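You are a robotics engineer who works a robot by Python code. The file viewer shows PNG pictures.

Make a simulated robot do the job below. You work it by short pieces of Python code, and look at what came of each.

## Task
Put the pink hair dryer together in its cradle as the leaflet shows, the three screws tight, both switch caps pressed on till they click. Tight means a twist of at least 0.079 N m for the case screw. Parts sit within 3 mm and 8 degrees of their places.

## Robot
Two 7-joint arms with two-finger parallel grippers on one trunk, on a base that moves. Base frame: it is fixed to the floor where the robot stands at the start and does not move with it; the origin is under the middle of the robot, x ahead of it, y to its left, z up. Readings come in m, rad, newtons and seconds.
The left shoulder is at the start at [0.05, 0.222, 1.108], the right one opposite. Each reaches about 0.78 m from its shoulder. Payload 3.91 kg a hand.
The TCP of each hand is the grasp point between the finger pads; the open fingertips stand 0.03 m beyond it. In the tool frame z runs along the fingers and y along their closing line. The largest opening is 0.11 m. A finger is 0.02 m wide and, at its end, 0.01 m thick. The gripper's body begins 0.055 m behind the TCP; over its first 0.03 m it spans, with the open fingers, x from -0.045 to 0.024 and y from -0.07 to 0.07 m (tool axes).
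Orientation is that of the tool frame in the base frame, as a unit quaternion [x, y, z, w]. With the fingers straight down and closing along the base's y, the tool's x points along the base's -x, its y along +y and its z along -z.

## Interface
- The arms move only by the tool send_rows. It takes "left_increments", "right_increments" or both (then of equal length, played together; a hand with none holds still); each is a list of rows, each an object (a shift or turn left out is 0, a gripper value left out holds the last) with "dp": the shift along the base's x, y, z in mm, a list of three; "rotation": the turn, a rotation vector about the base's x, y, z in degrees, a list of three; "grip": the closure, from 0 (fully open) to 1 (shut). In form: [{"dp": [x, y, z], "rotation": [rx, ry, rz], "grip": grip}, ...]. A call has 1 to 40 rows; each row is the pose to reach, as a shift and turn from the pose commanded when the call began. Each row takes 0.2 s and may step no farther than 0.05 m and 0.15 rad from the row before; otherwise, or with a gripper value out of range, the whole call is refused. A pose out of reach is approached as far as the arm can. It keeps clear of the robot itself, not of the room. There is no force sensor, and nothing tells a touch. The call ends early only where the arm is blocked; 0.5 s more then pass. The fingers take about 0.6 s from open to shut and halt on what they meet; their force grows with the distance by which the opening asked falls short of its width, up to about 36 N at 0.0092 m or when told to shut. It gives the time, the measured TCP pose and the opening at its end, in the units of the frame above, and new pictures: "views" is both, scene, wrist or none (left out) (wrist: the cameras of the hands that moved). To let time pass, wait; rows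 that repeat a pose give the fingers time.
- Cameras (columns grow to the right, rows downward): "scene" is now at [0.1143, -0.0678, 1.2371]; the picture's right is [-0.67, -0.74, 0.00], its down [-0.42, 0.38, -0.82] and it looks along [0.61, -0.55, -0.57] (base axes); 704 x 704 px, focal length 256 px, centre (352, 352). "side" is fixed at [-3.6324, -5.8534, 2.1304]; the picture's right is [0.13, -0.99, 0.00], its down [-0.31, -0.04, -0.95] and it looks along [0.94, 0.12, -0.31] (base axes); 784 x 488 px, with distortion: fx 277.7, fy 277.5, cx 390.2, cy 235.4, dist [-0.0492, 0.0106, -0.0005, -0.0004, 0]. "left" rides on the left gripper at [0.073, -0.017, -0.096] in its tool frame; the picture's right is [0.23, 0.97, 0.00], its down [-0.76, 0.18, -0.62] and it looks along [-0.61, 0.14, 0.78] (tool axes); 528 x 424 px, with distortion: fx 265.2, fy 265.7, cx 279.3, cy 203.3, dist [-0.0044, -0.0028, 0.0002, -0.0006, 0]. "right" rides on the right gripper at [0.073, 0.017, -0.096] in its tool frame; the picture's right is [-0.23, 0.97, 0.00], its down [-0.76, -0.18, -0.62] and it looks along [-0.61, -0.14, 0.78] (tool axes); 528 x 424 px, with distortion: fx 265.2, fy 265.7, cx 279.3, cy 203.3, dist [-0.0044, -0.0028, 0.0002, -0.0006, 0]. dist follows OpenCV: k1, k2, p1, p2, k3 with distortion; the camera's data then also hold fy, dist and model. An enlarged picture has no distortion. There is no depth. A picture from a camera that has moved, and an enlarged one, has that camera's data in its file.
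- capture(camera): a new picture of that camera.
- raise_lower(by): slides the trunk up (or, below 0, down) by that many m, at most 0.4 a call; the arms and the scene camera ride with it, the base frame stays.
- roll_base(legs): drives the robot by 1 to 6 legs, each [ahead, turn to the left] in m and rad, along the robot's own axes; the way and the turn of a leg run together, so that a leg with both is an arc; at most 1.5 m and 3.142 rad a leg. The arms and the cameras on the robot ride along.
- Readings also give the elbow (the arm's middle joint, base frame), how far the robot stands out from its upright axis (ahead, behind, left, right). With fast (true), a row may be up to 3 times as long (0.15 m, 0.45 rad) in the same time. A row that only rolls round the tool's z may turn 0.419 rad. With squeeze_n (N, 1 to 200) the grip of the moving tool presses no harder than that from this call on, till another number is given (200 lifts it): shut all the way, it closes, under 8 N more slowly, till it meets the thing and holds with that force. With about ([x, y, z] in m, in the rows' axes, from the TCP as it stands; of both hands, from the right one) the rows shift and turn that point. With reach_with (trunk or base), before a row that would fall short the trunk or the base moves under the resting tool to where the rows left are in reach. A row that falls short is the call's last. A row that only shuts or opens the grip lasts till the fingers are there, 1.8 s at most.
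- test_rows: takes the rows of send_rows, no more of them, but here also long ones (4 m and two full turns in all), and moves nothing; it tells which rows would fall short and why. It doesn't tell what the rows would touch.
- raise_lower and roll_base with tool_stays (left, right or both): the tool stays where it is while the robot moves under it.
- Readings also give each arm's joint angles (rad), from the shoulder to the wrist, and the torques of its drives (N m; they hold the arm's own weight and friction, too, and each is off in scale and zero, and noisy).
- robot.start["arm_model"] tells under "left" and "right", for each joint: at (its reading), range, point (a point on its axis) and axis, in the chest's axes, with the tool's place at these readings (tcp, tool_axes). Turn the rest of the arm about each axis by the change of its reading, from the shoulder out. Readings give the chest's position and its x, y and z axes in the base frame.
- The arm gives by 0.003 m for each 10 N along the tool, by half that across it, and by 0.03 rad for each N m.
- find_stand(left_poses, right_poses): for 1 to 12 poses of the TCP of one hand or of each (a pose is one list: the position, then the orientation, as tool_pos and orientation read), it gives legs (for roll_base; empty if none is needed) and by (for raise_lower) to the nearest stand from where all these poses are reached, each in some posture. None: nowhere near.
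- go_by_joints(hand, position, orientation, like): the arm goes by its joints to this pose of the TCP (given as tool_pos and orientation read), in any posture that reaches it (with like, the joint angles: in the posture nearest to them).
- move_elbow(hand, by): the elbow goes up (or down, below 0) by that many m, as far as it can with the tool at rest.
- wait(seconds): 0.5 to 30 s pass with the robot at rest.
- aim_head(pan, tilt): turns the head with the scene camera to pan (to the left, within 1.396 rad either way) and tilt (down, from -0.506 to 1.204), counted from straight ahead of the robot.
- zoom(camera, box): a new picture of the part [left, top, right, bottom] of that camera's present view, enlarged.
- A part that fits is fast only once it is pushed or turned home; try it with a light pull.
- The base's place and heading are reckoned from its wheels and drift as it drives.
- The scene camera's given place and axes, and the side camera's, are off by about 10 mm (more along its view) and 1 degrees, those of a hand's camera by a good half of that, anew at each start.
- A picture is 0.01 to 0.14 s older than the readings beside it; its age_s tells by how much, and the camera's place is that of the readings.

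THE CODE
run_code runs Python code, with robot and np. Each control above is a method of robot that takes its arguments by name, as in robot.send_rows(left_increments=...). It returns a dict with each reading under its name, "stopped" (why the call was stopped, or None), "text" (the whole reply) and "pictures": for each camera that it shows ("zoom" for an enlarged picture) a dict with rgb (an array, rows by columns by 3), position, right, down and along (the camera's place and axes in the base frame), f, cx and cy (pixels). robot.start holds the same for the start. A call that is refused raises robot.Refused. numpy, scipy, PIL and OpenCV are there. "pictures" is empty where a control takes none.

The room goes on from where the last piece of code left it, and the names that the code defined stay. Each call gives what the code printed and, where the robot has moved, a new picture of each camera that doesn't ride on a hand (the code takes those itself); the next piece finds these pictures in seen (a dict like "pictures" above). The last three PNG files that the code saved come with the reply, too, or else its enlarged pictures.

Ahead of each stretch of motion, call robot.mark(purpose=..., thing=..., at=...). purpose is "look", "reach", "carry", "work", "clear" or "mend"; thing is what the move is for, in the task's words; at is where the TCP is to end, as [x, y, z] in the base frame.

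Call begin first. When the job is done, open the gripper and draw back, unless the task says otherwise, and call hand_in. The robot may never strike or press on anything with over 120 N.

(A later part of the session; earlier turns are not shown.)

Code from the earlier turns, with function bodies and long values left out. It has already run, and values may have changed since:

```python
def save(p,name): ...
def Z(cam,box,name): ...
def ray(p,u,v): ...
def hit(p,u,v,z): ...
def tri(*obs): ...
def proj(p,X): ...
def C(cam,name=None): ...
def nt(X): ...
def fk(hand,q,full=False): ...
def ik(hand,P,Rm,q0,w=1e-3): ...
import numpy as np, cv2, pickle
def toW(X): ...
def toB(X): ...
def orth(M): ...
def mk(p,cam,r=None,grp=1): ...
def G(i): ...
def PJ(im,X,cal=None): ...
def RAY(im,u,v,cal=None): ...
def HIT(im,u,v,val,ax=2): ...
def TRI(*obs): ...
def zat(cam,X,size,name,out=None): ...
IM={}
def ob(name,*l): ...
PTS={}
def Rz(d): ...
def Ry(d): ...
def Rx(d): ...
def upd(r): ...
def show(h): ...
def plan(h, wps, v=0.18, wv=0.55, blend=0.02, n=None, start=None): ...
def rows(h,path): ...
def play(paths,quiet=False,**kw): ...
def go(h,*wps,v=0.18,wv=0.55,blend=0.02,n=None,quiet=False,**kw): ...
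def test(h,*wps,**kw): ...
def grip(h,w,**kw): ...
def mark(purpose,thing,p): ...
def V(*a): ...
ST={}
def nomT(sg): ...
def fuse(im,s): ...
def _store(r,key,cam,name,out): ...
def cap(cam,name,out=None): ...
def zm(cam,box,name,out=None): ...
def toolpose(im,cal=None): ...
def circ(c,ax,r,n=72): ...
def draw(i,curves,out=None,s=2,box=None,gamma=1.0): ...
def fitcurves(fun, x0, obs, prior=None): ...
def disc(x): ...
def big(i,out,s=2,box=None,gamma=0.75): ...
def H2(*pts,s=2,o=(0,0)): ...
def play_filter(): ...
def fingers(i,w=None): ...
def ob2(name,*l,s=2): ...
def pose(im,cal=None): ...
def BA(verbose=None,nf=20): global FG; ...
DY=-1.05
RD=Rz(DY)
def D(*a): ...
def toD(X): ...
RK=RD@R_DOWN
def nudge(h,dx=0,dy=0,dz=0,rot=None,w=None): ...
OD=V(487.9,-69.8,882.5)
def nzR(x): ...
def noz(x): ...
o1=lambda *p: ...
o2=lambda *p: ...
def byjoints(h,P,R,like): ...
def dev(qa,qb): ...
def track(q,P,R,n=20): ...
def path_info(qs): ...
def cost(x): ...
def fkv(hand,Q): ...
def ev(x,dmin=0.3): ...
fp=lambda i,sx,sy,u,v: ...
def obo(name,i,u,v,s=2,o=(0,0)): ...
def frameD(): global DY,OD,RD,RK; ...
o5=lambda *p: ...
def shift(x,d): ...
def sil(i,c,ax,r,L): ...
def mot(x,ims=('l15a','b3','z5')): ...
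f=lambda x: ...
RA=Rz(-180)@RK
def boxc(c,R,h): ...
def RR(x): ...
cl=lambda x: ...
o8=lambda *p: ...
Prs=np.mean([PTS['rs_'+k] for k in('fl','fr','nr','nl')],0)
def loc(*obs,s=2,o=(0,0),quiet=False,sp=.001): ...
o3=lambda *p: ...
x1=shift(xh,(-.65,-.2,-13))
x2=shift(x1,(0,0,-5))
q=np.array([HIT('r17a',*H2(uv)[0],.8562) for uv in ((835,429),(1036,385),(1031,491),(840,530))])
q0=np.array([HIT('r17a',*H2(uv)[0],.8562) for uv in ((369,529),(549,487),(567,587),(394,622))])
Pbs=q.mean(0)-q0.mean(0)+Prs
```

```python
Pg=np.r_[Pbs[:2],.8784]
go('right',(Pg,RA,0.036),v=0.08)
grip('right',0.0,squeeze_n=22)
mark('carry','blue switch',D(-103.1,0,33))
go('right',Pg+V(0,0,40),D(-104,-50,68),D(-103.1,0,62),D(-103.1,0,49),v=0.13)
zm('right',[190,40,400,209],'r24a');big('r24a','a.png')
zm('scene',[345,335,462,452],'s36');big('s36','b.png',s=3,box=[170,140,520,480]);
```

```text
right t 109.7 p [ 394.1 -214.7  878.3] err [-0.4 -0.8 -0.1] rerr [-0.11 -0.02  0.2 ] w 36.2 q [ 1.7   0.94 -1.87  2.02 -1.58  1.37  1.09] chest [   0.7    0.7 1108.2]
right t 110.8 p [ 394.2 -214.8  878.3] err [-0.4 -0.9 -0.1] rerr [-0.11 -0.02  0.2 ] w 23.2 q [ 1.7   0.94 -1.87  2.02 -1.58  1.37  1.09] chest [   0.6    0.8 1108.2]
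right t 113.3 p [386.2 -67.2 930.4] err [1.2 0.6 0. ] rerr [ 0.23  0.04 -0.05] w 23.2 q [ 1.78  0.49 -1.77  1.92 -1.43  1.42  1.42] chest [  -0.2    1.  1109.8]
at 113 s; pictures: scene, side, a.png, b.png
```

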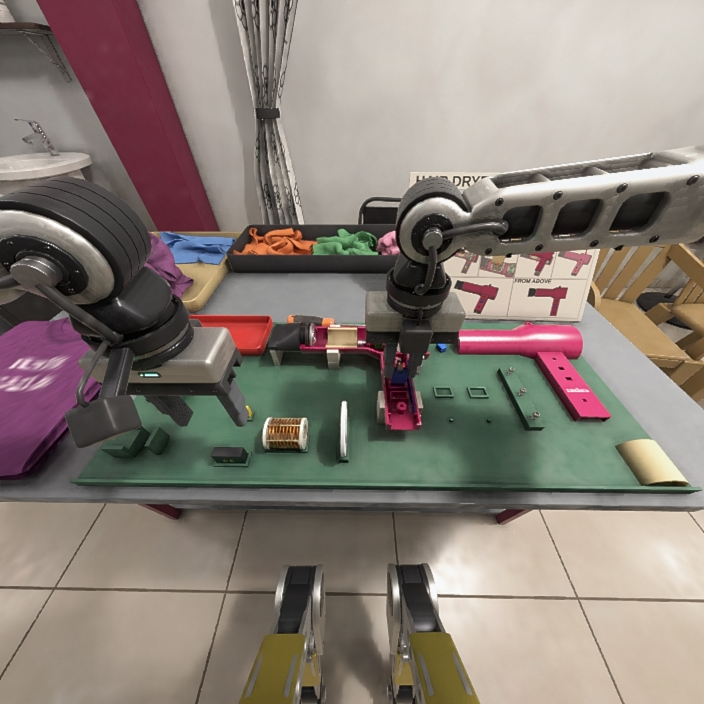

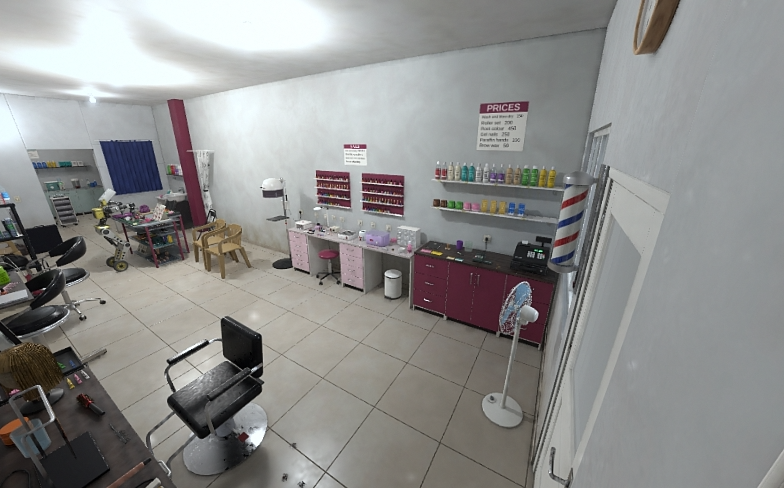

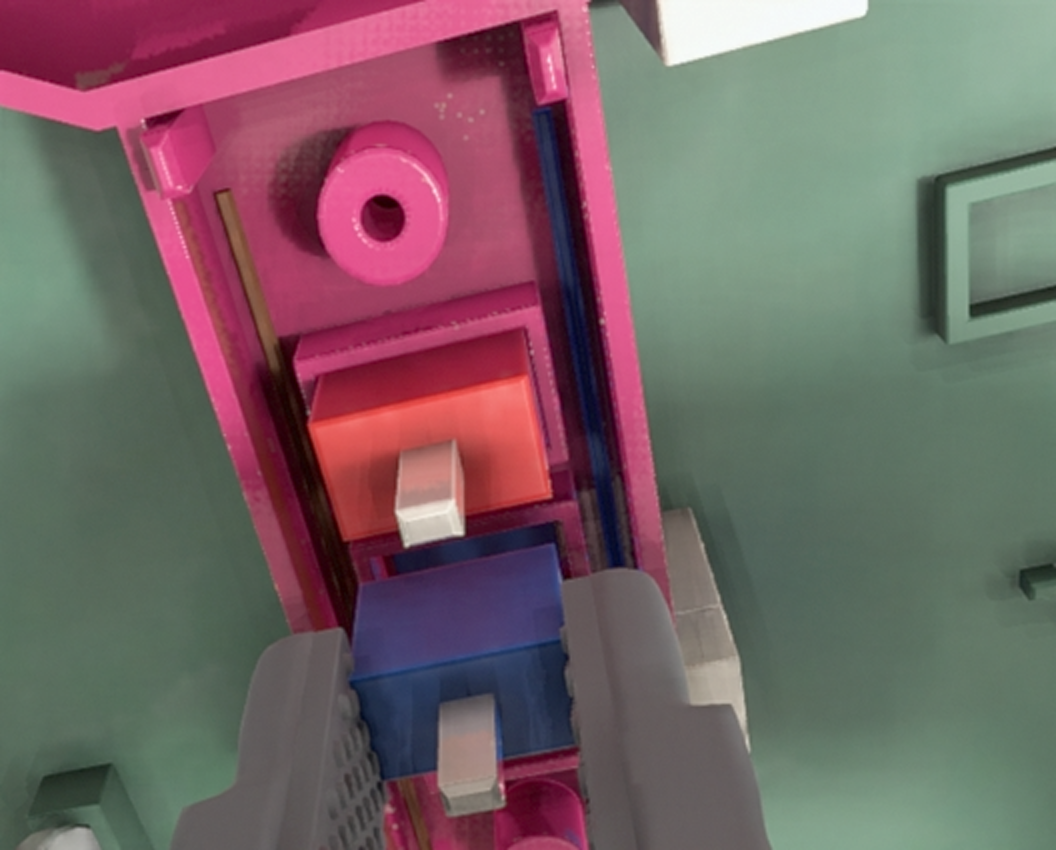

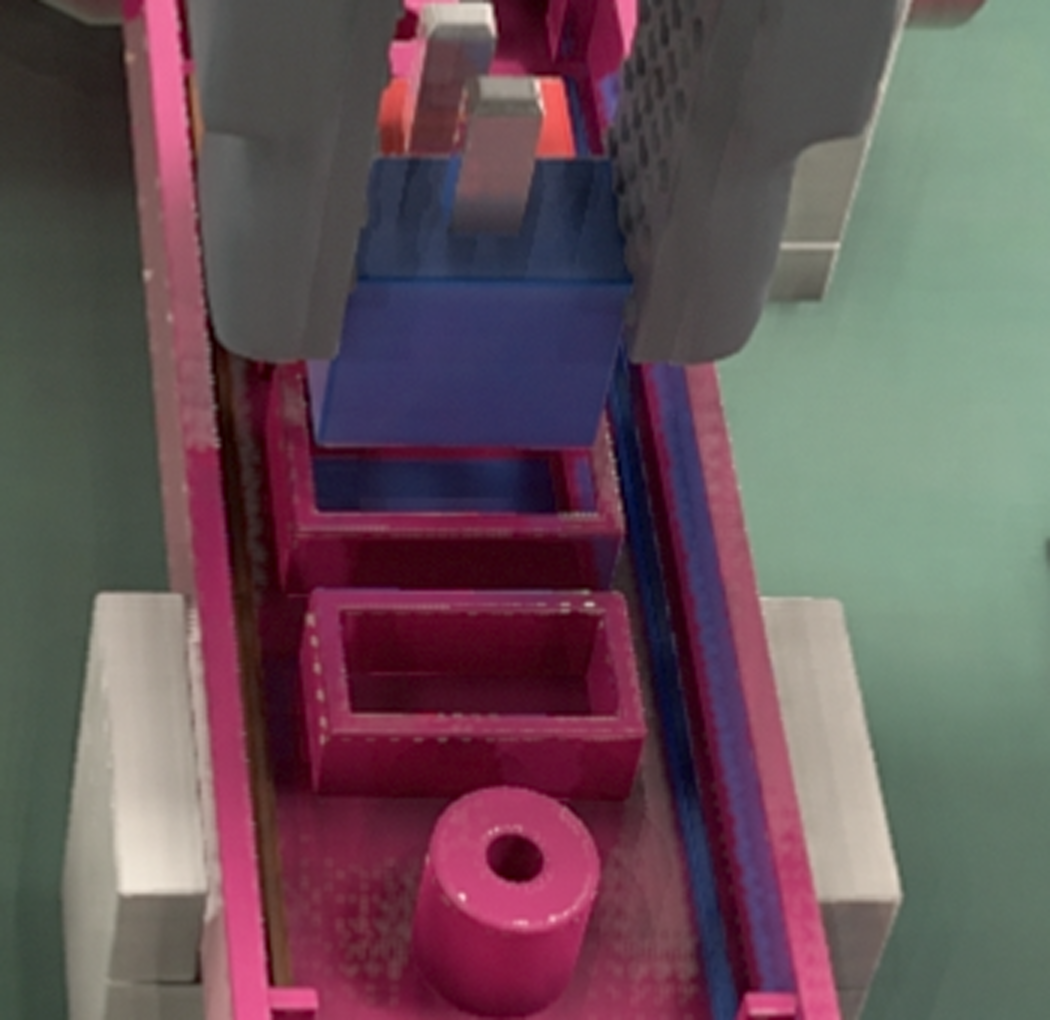

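```python
p,R=loc(('r24a','boss1',383,218),('r24a','rp_fl',294,363),('r24a','rp_fr',540,307),('r24a','bp_fr',576,503))
oo=(170,140)
loc(('s36','boss2',516,858),('s36','bp_nl',296,533),('s36','bp_nr',624,534),('s36','yp_fl',314,589),('s36','yp_fr',622,591),('s36','yp_nl',327,735),('s36','yp_nr',645,737),s=3,o=oo)
xh=fitcurves(cl,np.r_[(p+R@V(0,0,21.5))*1e3,DY,0,0,6.8,11.8,22.8],[('r24a',0,H2((351,682))),('r24a',1,H2((562,643))),('r24a',3,H2((385,779))),('r24a',4,H2((361,583))),('r24a',5,H2((556,544))),('s36',3,o3((356,281))),('s36',2,o3((631,283))),('s36',7,o3((318,445))),('s36',6,o3((594,446)))],[3,3,3,1,1,1,.3,.3,1]);b=toD(np.mean(cl(xh)[4:8],0));print(xh,toD(V(*xh[:3])),'bottom',b)
print([toD(HIT('r24a',*H2(uv)[0],OD[2]-.0044)) for uv in((369,560),(559,521))],[toD(HIT('s36',*o3(uv)[0],OD[2]-.0044)) for uv in((315,514),(599,515))])
d=np.array([-103.1,0])-b[:2]
if np.abs(d).max()<2:
    go('right',nudge('right',*d,-6),nudge('right',*d,-13),v=0.012)
    x1=shift(xh,(*d,-13))
    zm('right',[215,90,385,226],'r25a');draw('r25a',cl(x1)[8:]+[PTS['rp_fl'],PTS['rp_fr']],'a.png')
    zm('scene',[345,335,462,452],'s37');draw('s37',cl(x1)[8:]+[PTS['bp_nl'],PTS['bp_nr']],'b.png',s=4,box=[220,170,440,400]);
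```

```text
adj [ 0.01 -0.01  0.01] [ 0.13  0.66 -1.13] res [ 0.3  1.3  0.2  0.3 -0.9 -0.7  0.3 -1.2]
tool in D [-102.1     0.84   47.78] cmd [-103.1   -0.    49. ]
adj [ 0. -0. -0.] [0.47 0.06 0.03] res [-0.8  0.6  0.3 -1.1 -0.3 -1.   0.6 -0.3 -0.7  1.8  1.4  0.1 -0.4 -0.4]
res [ 0.5  0.5  2.3 -1.3 -0.1  1.   1.8  0.2 -0.3 -0.3 -3.6  0.2 -0.9 -0.4  0.3 -0.  -1.1 -0.3  0.1 -0.  -0.1  0.2 -0.4 -0.2  0.  -0.1 -0.4]
sd [0.12 0.13 0.24 0.42 0.4  0.47 0.15 0.1  0.3 ]
[386.2448 -66.946  907.2693  -0.9961  -0.3552  -0.2022   6.8037  11.7814  22.4209] [-101.9188    0.8879   25.8716] bottom [-101.8392    0.7492    3.4512]
[array([-95.9271,  12.6595,  -4.4   ]), array([-96.0879, -11.7174,  -4.4   ])] [array([-110.3531,   12.1846,   -4.4   ]), array([-110.2261,  -12.7322,   -4.4   ])]
right t 115.0 p [383.3 -68.  916.3] err [-0.5  0.5 -1.1] rerr [0.23 0.04 0.2 ] w 23.2 q [ 1.75  0.5  -1.78  1.93 -1.46  1.4   1.42] chest [  -0.3    1.  1109.8]
at 115 s; pictures: scene, side, a.png, b.png
```

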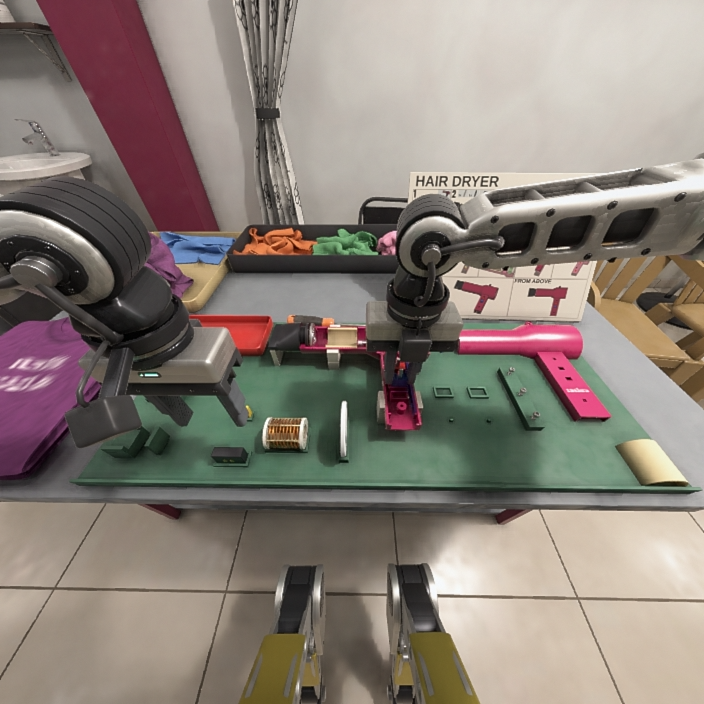

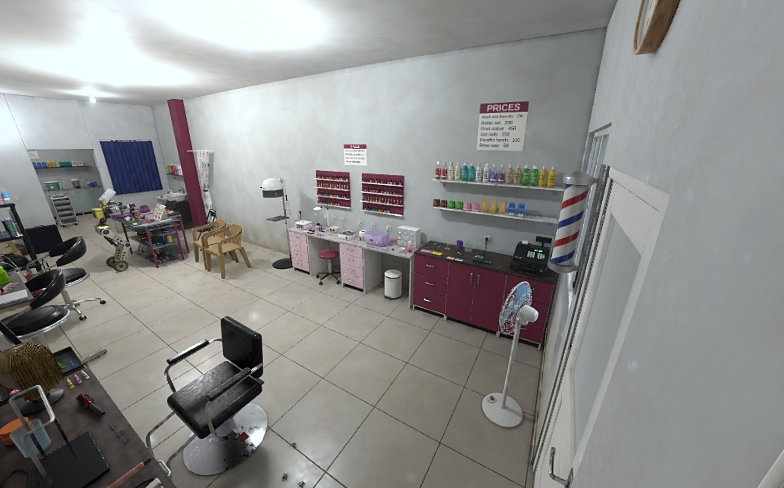

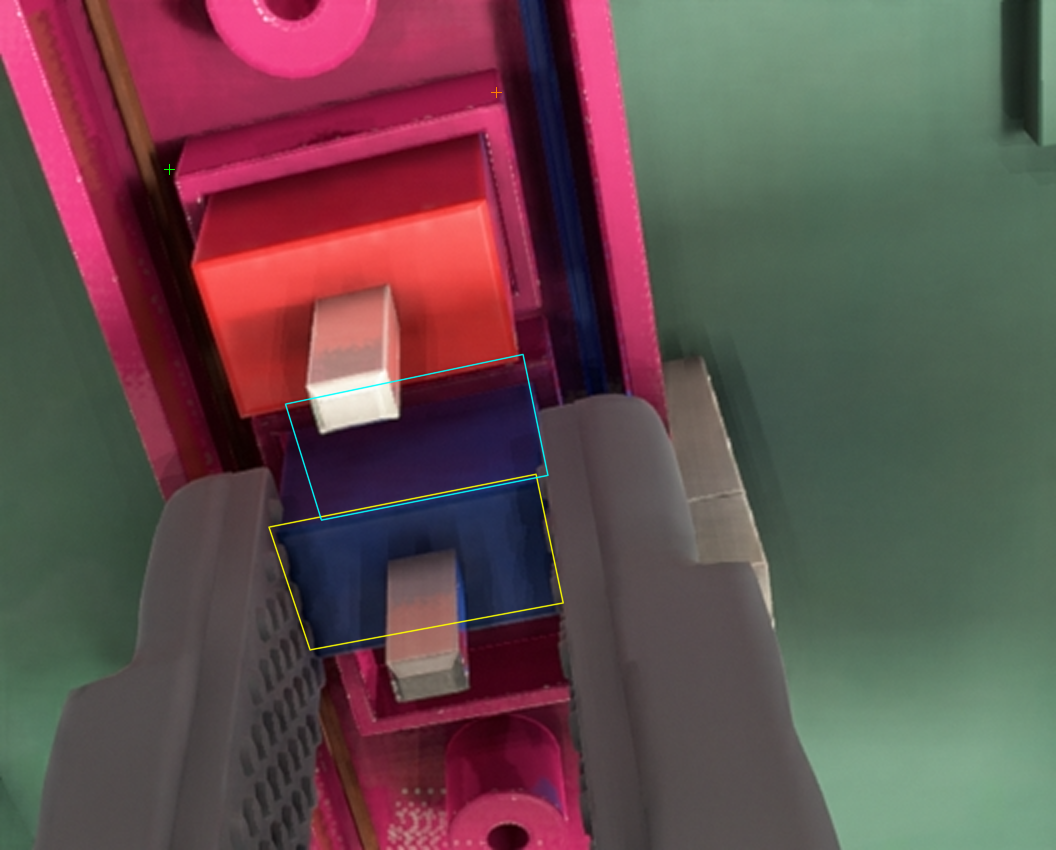

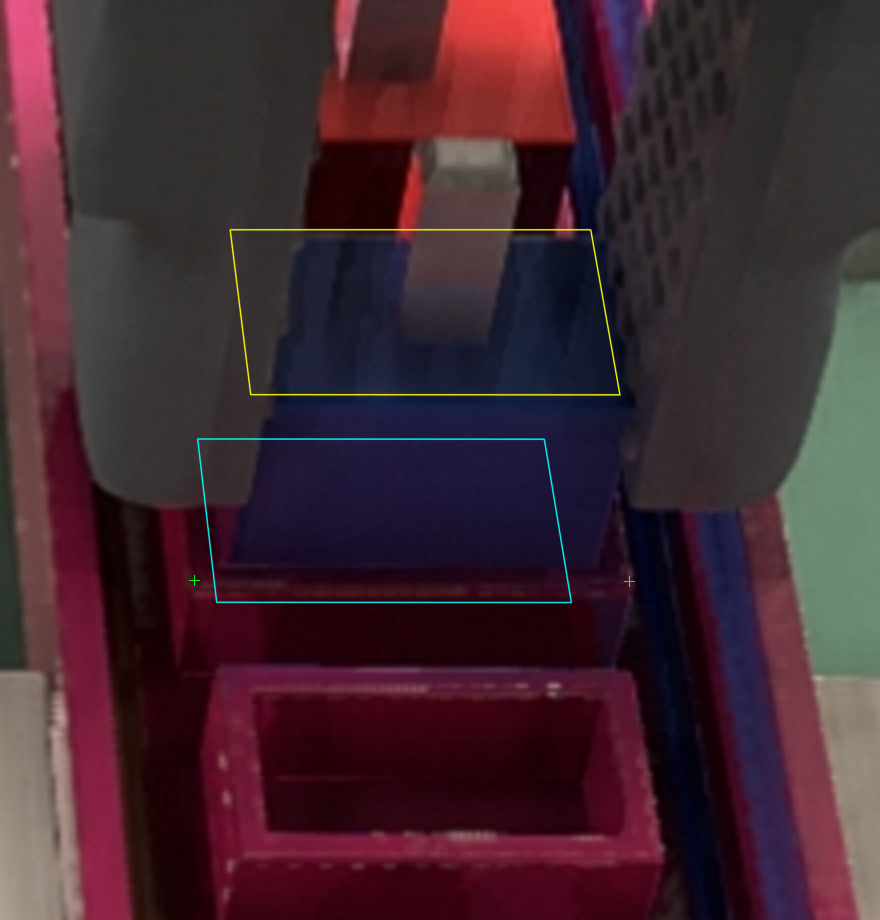

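```python
mark('work','blue switch',D(-103,0,30))
go('right',nudge('right',0,0,-8.5),v=0.015);print(ST['right']['tq'])
zm('right',[215,90,385,226],'r26a');big('r26a','a.png')
go('right',nudge('right',0,0,8.3),v=0.02);print(ST['right']['tq'])
zm('right',[215,90,385,226],'r27a');big('r27a','b.png')
```

```text
right t 116.1 p [384.1 -67.5 914.2] err [0.3 1.  5.3] rerr [ 0.18 -0.32  0.2 ] w 23.2 q [ 1.75  0.5  -1.79  1.93 -1.47  1.39  1.42] chest [  -0.3    1.3 1109.6]
[ 7.47 -0.26  1.81 -0.71 -0.36 -0.22 -0.05]
right t 117.3 p [382.9 -68.2 916. ] err [-0.8  0.4 -1.2] rerr [0.18 0.27 0.2 ] w 23.2 q [ 1.75  0.5  -1.78  1.92 -1.46  1.4   1.42] chest [   0.    -0.1 1109.3]
[13.69  0.21  6.34 -1.11 -0.02  0.07 -0.07]
at 117 s; pictures: scene, side, a.png, b.png
```

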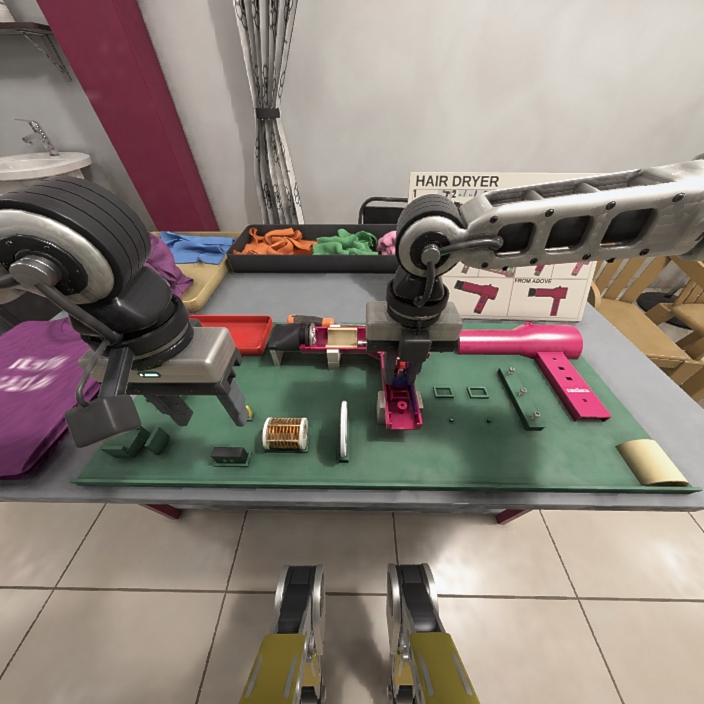

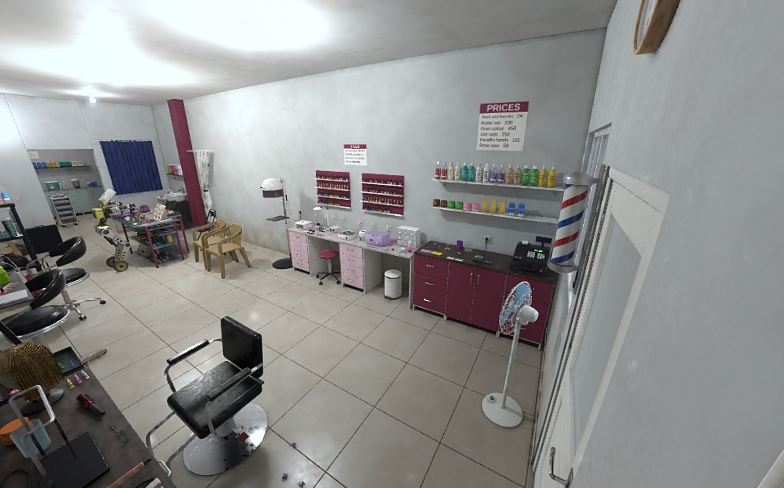

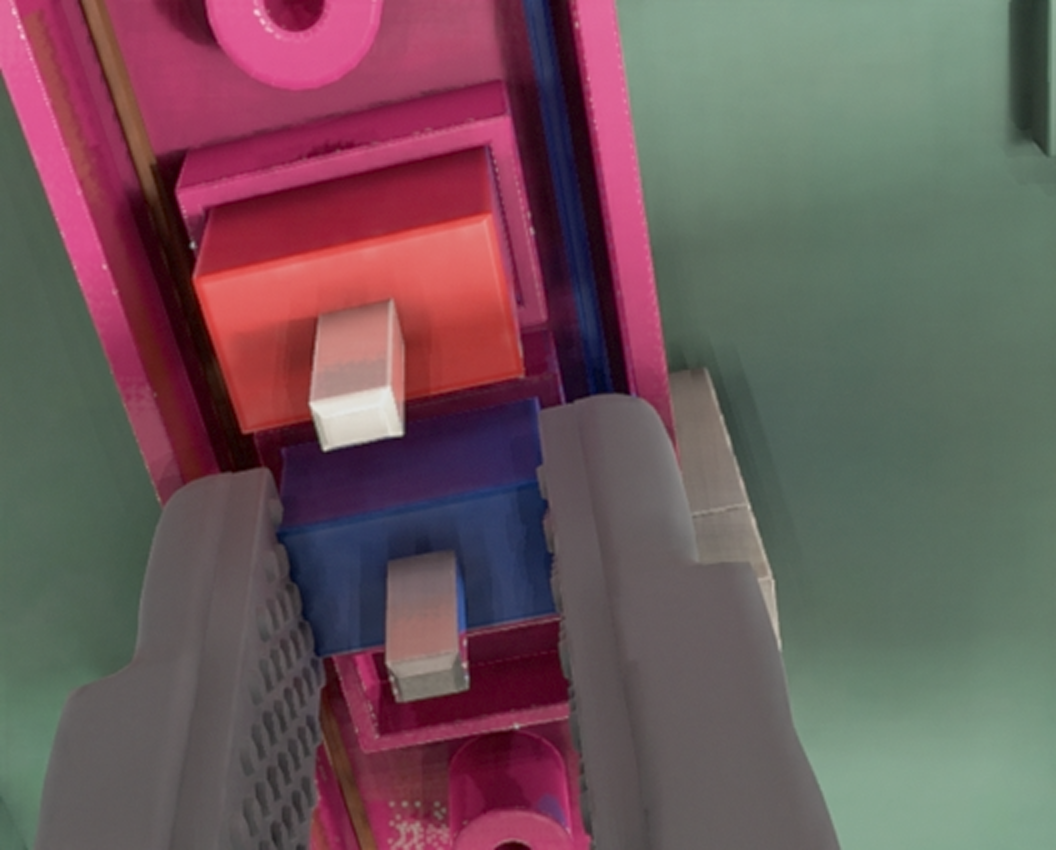

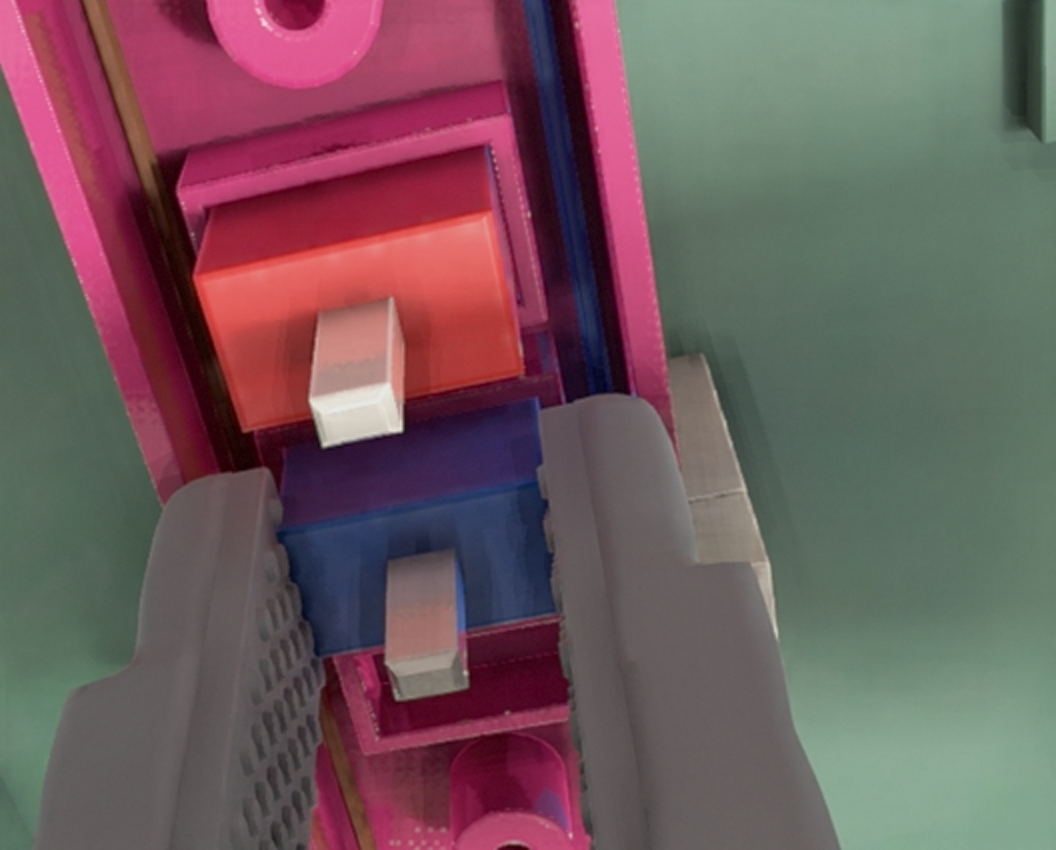

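```python
go('right',nudge('right',0,0,-4.0),v=0.015)
mark('clear','blue switch',D(-103,0,75))
grip('right',0.032)
pm=HIT('r2d',*H2((815,280))[0],.856);print(pm*1e3)
mark('reach','mica sleeve half',np.r_[pm[:2],.95])
RR90=Rz(-90)@RK
go('right',nudge('right',0,0,40),(V(350,-220,965),Rz(-140)@RK,0.06),(np.r_[pm[:2],.945],RR90,0.085),v=0.2,wv=0.62)
cap('left','L30');zm('left',[205,30,375,166],'l30a');big('l30a','a.png')
zm('left',[40,0,240,161],'l30b');big('l30b','b.png')
zm('right',[170,20,400,205],'r30a');big('r30a','c.png')
```

```text
right t 118.2 p [383.4 -67.4 914.8] err [-0.4  1.1  1.6] rerr [ 0.16 -0.2   0.2 ] w 23.2 q [ 1.75  0.5  -1.79  1.93 -1.48  1.39  1.43] chest [  -0.4   -0.2 1109.5]
right t 118.8 p [384.7 -68.5 912.6] err [ 0.9  0.  -0.6] rerr [0.2  0.16 0.2 ] w 32.2 q [ 1.74  0.5  -1.78  1.92 -1.47  1.39  1.42] chest [  -0.2   -0.1 1109.4]
[ 269.6579 -405.4883  856.    ]
right t 122.7 p [ 269.6 -406.6  945.7] err [-0.1 -1.1  0.7] rerr [ 0.19 -0.13  0.24] w 85.1 q [ 1.79  1.8  -1.65  2.25 -1.52  1.71 -1.09] chest [   0.8    0.9 1106.8]
at 123 s; pictures: scene, side, a.png, b.png, c.png
```

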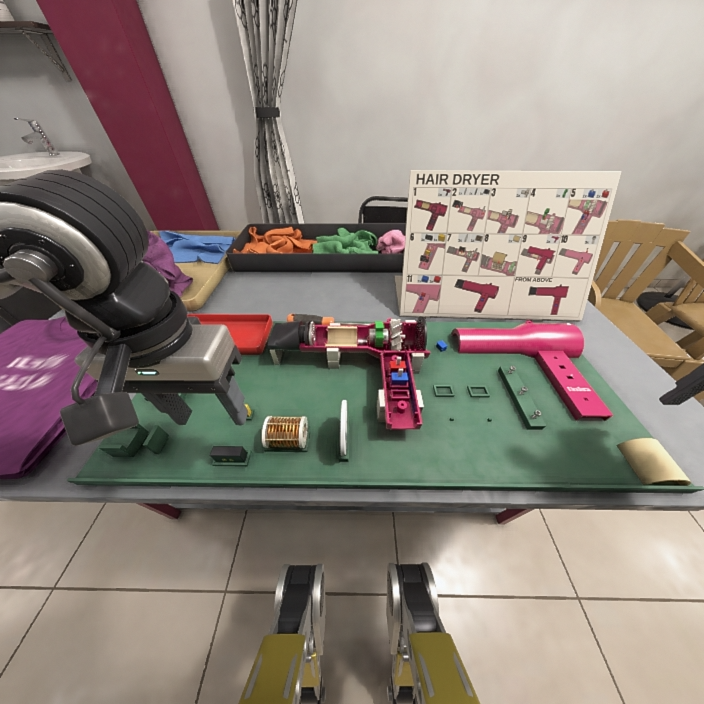

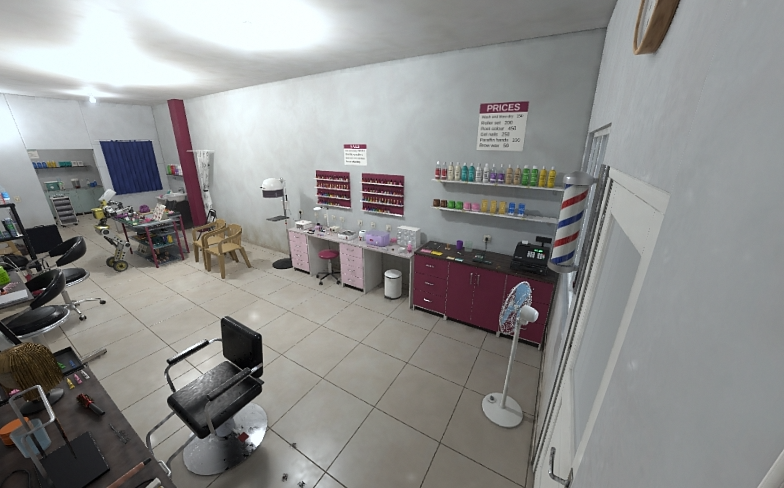

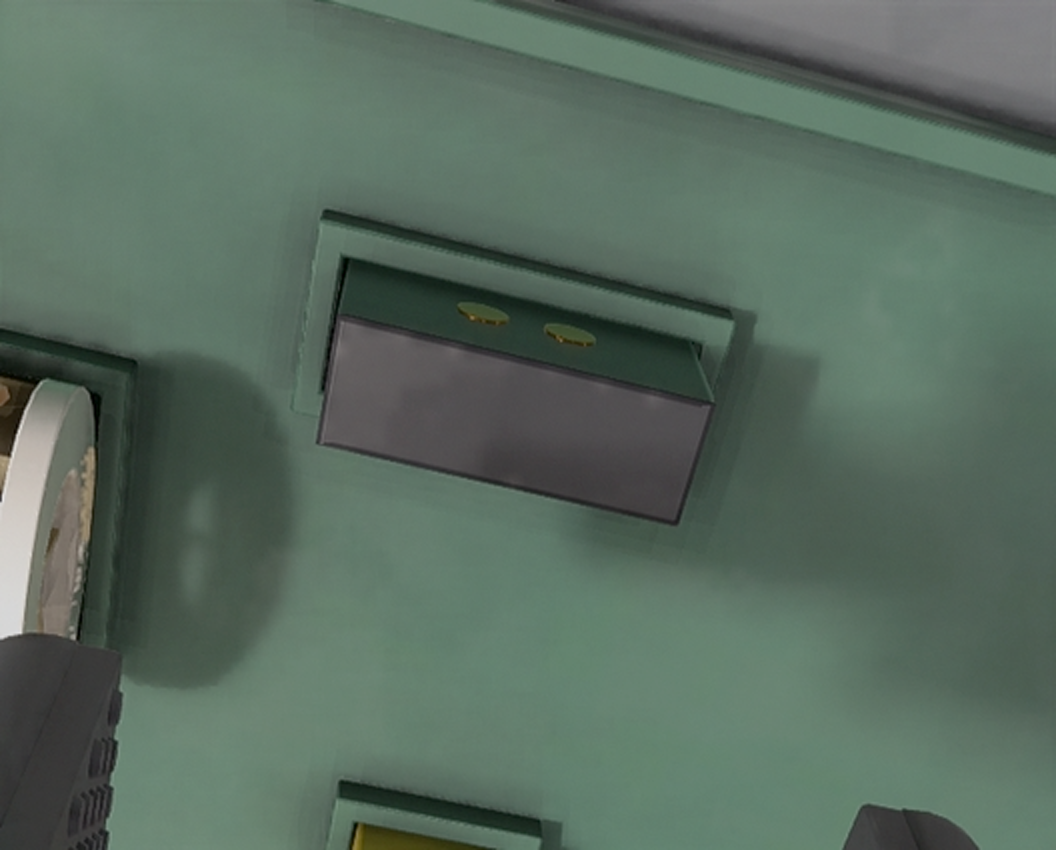

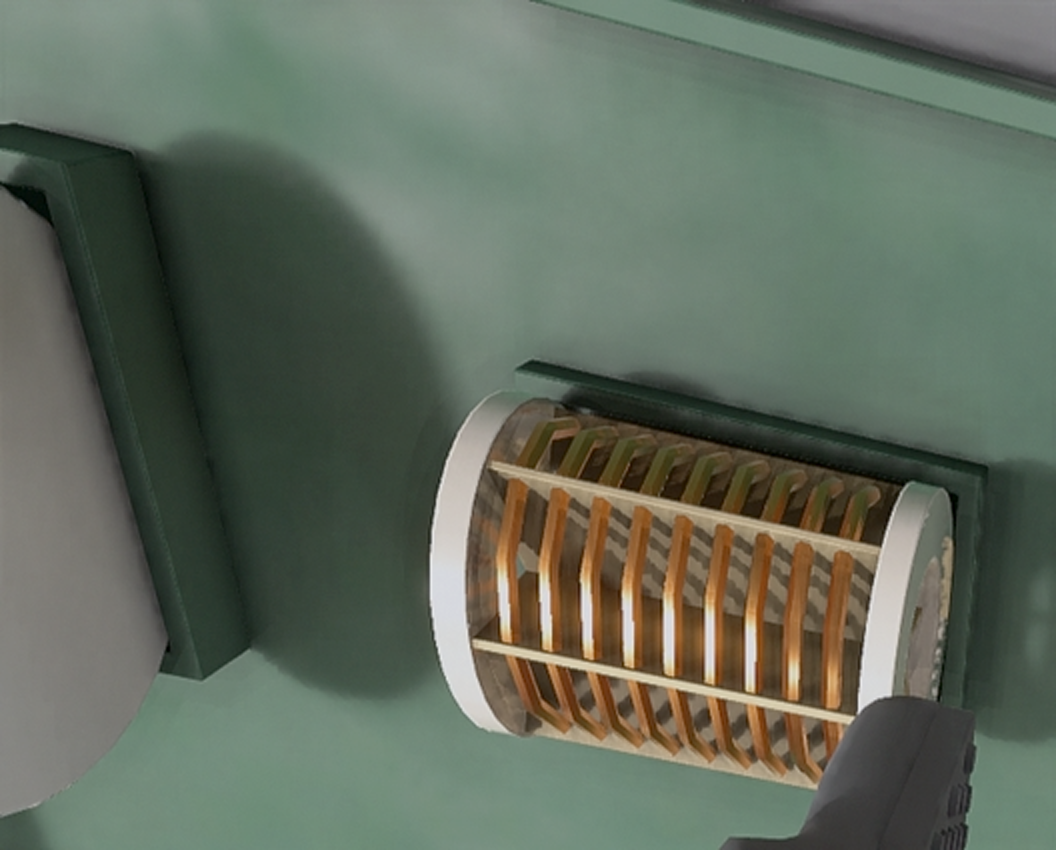

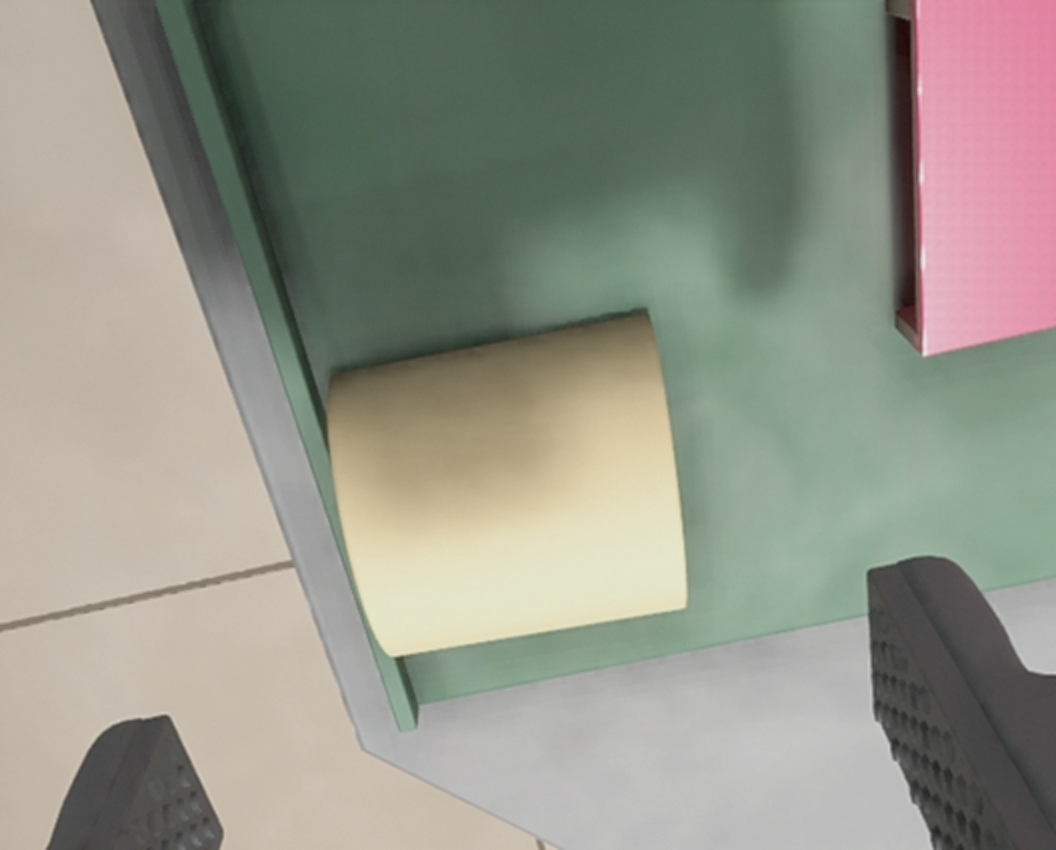

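```python
import os
print(os.listdir('.'))
for k in ['z1','z2','z3','z5','z6','a1','a2','a3','a4','a5','b1','b2','b3','b4','b5','b6','b7','b8']:
    print(k, IM[k]['rgb'].shape, round(float(IM[k]['f'])), [kk for kk in IM[k].keys()] if k=='z1' else '')
big('l30a','v1.png'); big('r27a','v2.png'); cap('scene','S40'); big('S40','v3.png',s=2)
```

```text
['now.json', '.link', '.new', 'a.png', '.mark', 'c.png', '.shown', 'lib.py', 'lib2.py', 'printed.txt', 'pics', 'b.png']
z1 (704, 704, 3) 1502 ['rgb', 'pos', 'R', 'f', 'fy', 'cx', 'cy', 'dist', 'cam', 'grp']
z2 (704, 704, 3) 1001 
z3 (704, 704, 3) 1001 
z5 (704, 704, 3) 1502 
z6 (704, 704, 3) 1502 
a1 (704, 704, 3) 1540 
a2 (704, 704, 3) 1540 
a3 (704, 704, 3) 1540 
a4 (704, 704, 3) 1540 
a5 (704, 704, 3) 1540 
b1 (704, 704, 3) 1540 
b2 (704, 704, 3) 1540 
b3 (704, 704, 3) 1540 
b4 (704, 704, 3) 1126 
b5 (704, 704, 3) 1540 
b6 (704, 704, 3) 1162 
b7 (704, 704, 3) 1386 
b8 (704, 704, 3) 1442
at 123 s; pictures: v1.png, v2.png, v3.png
```

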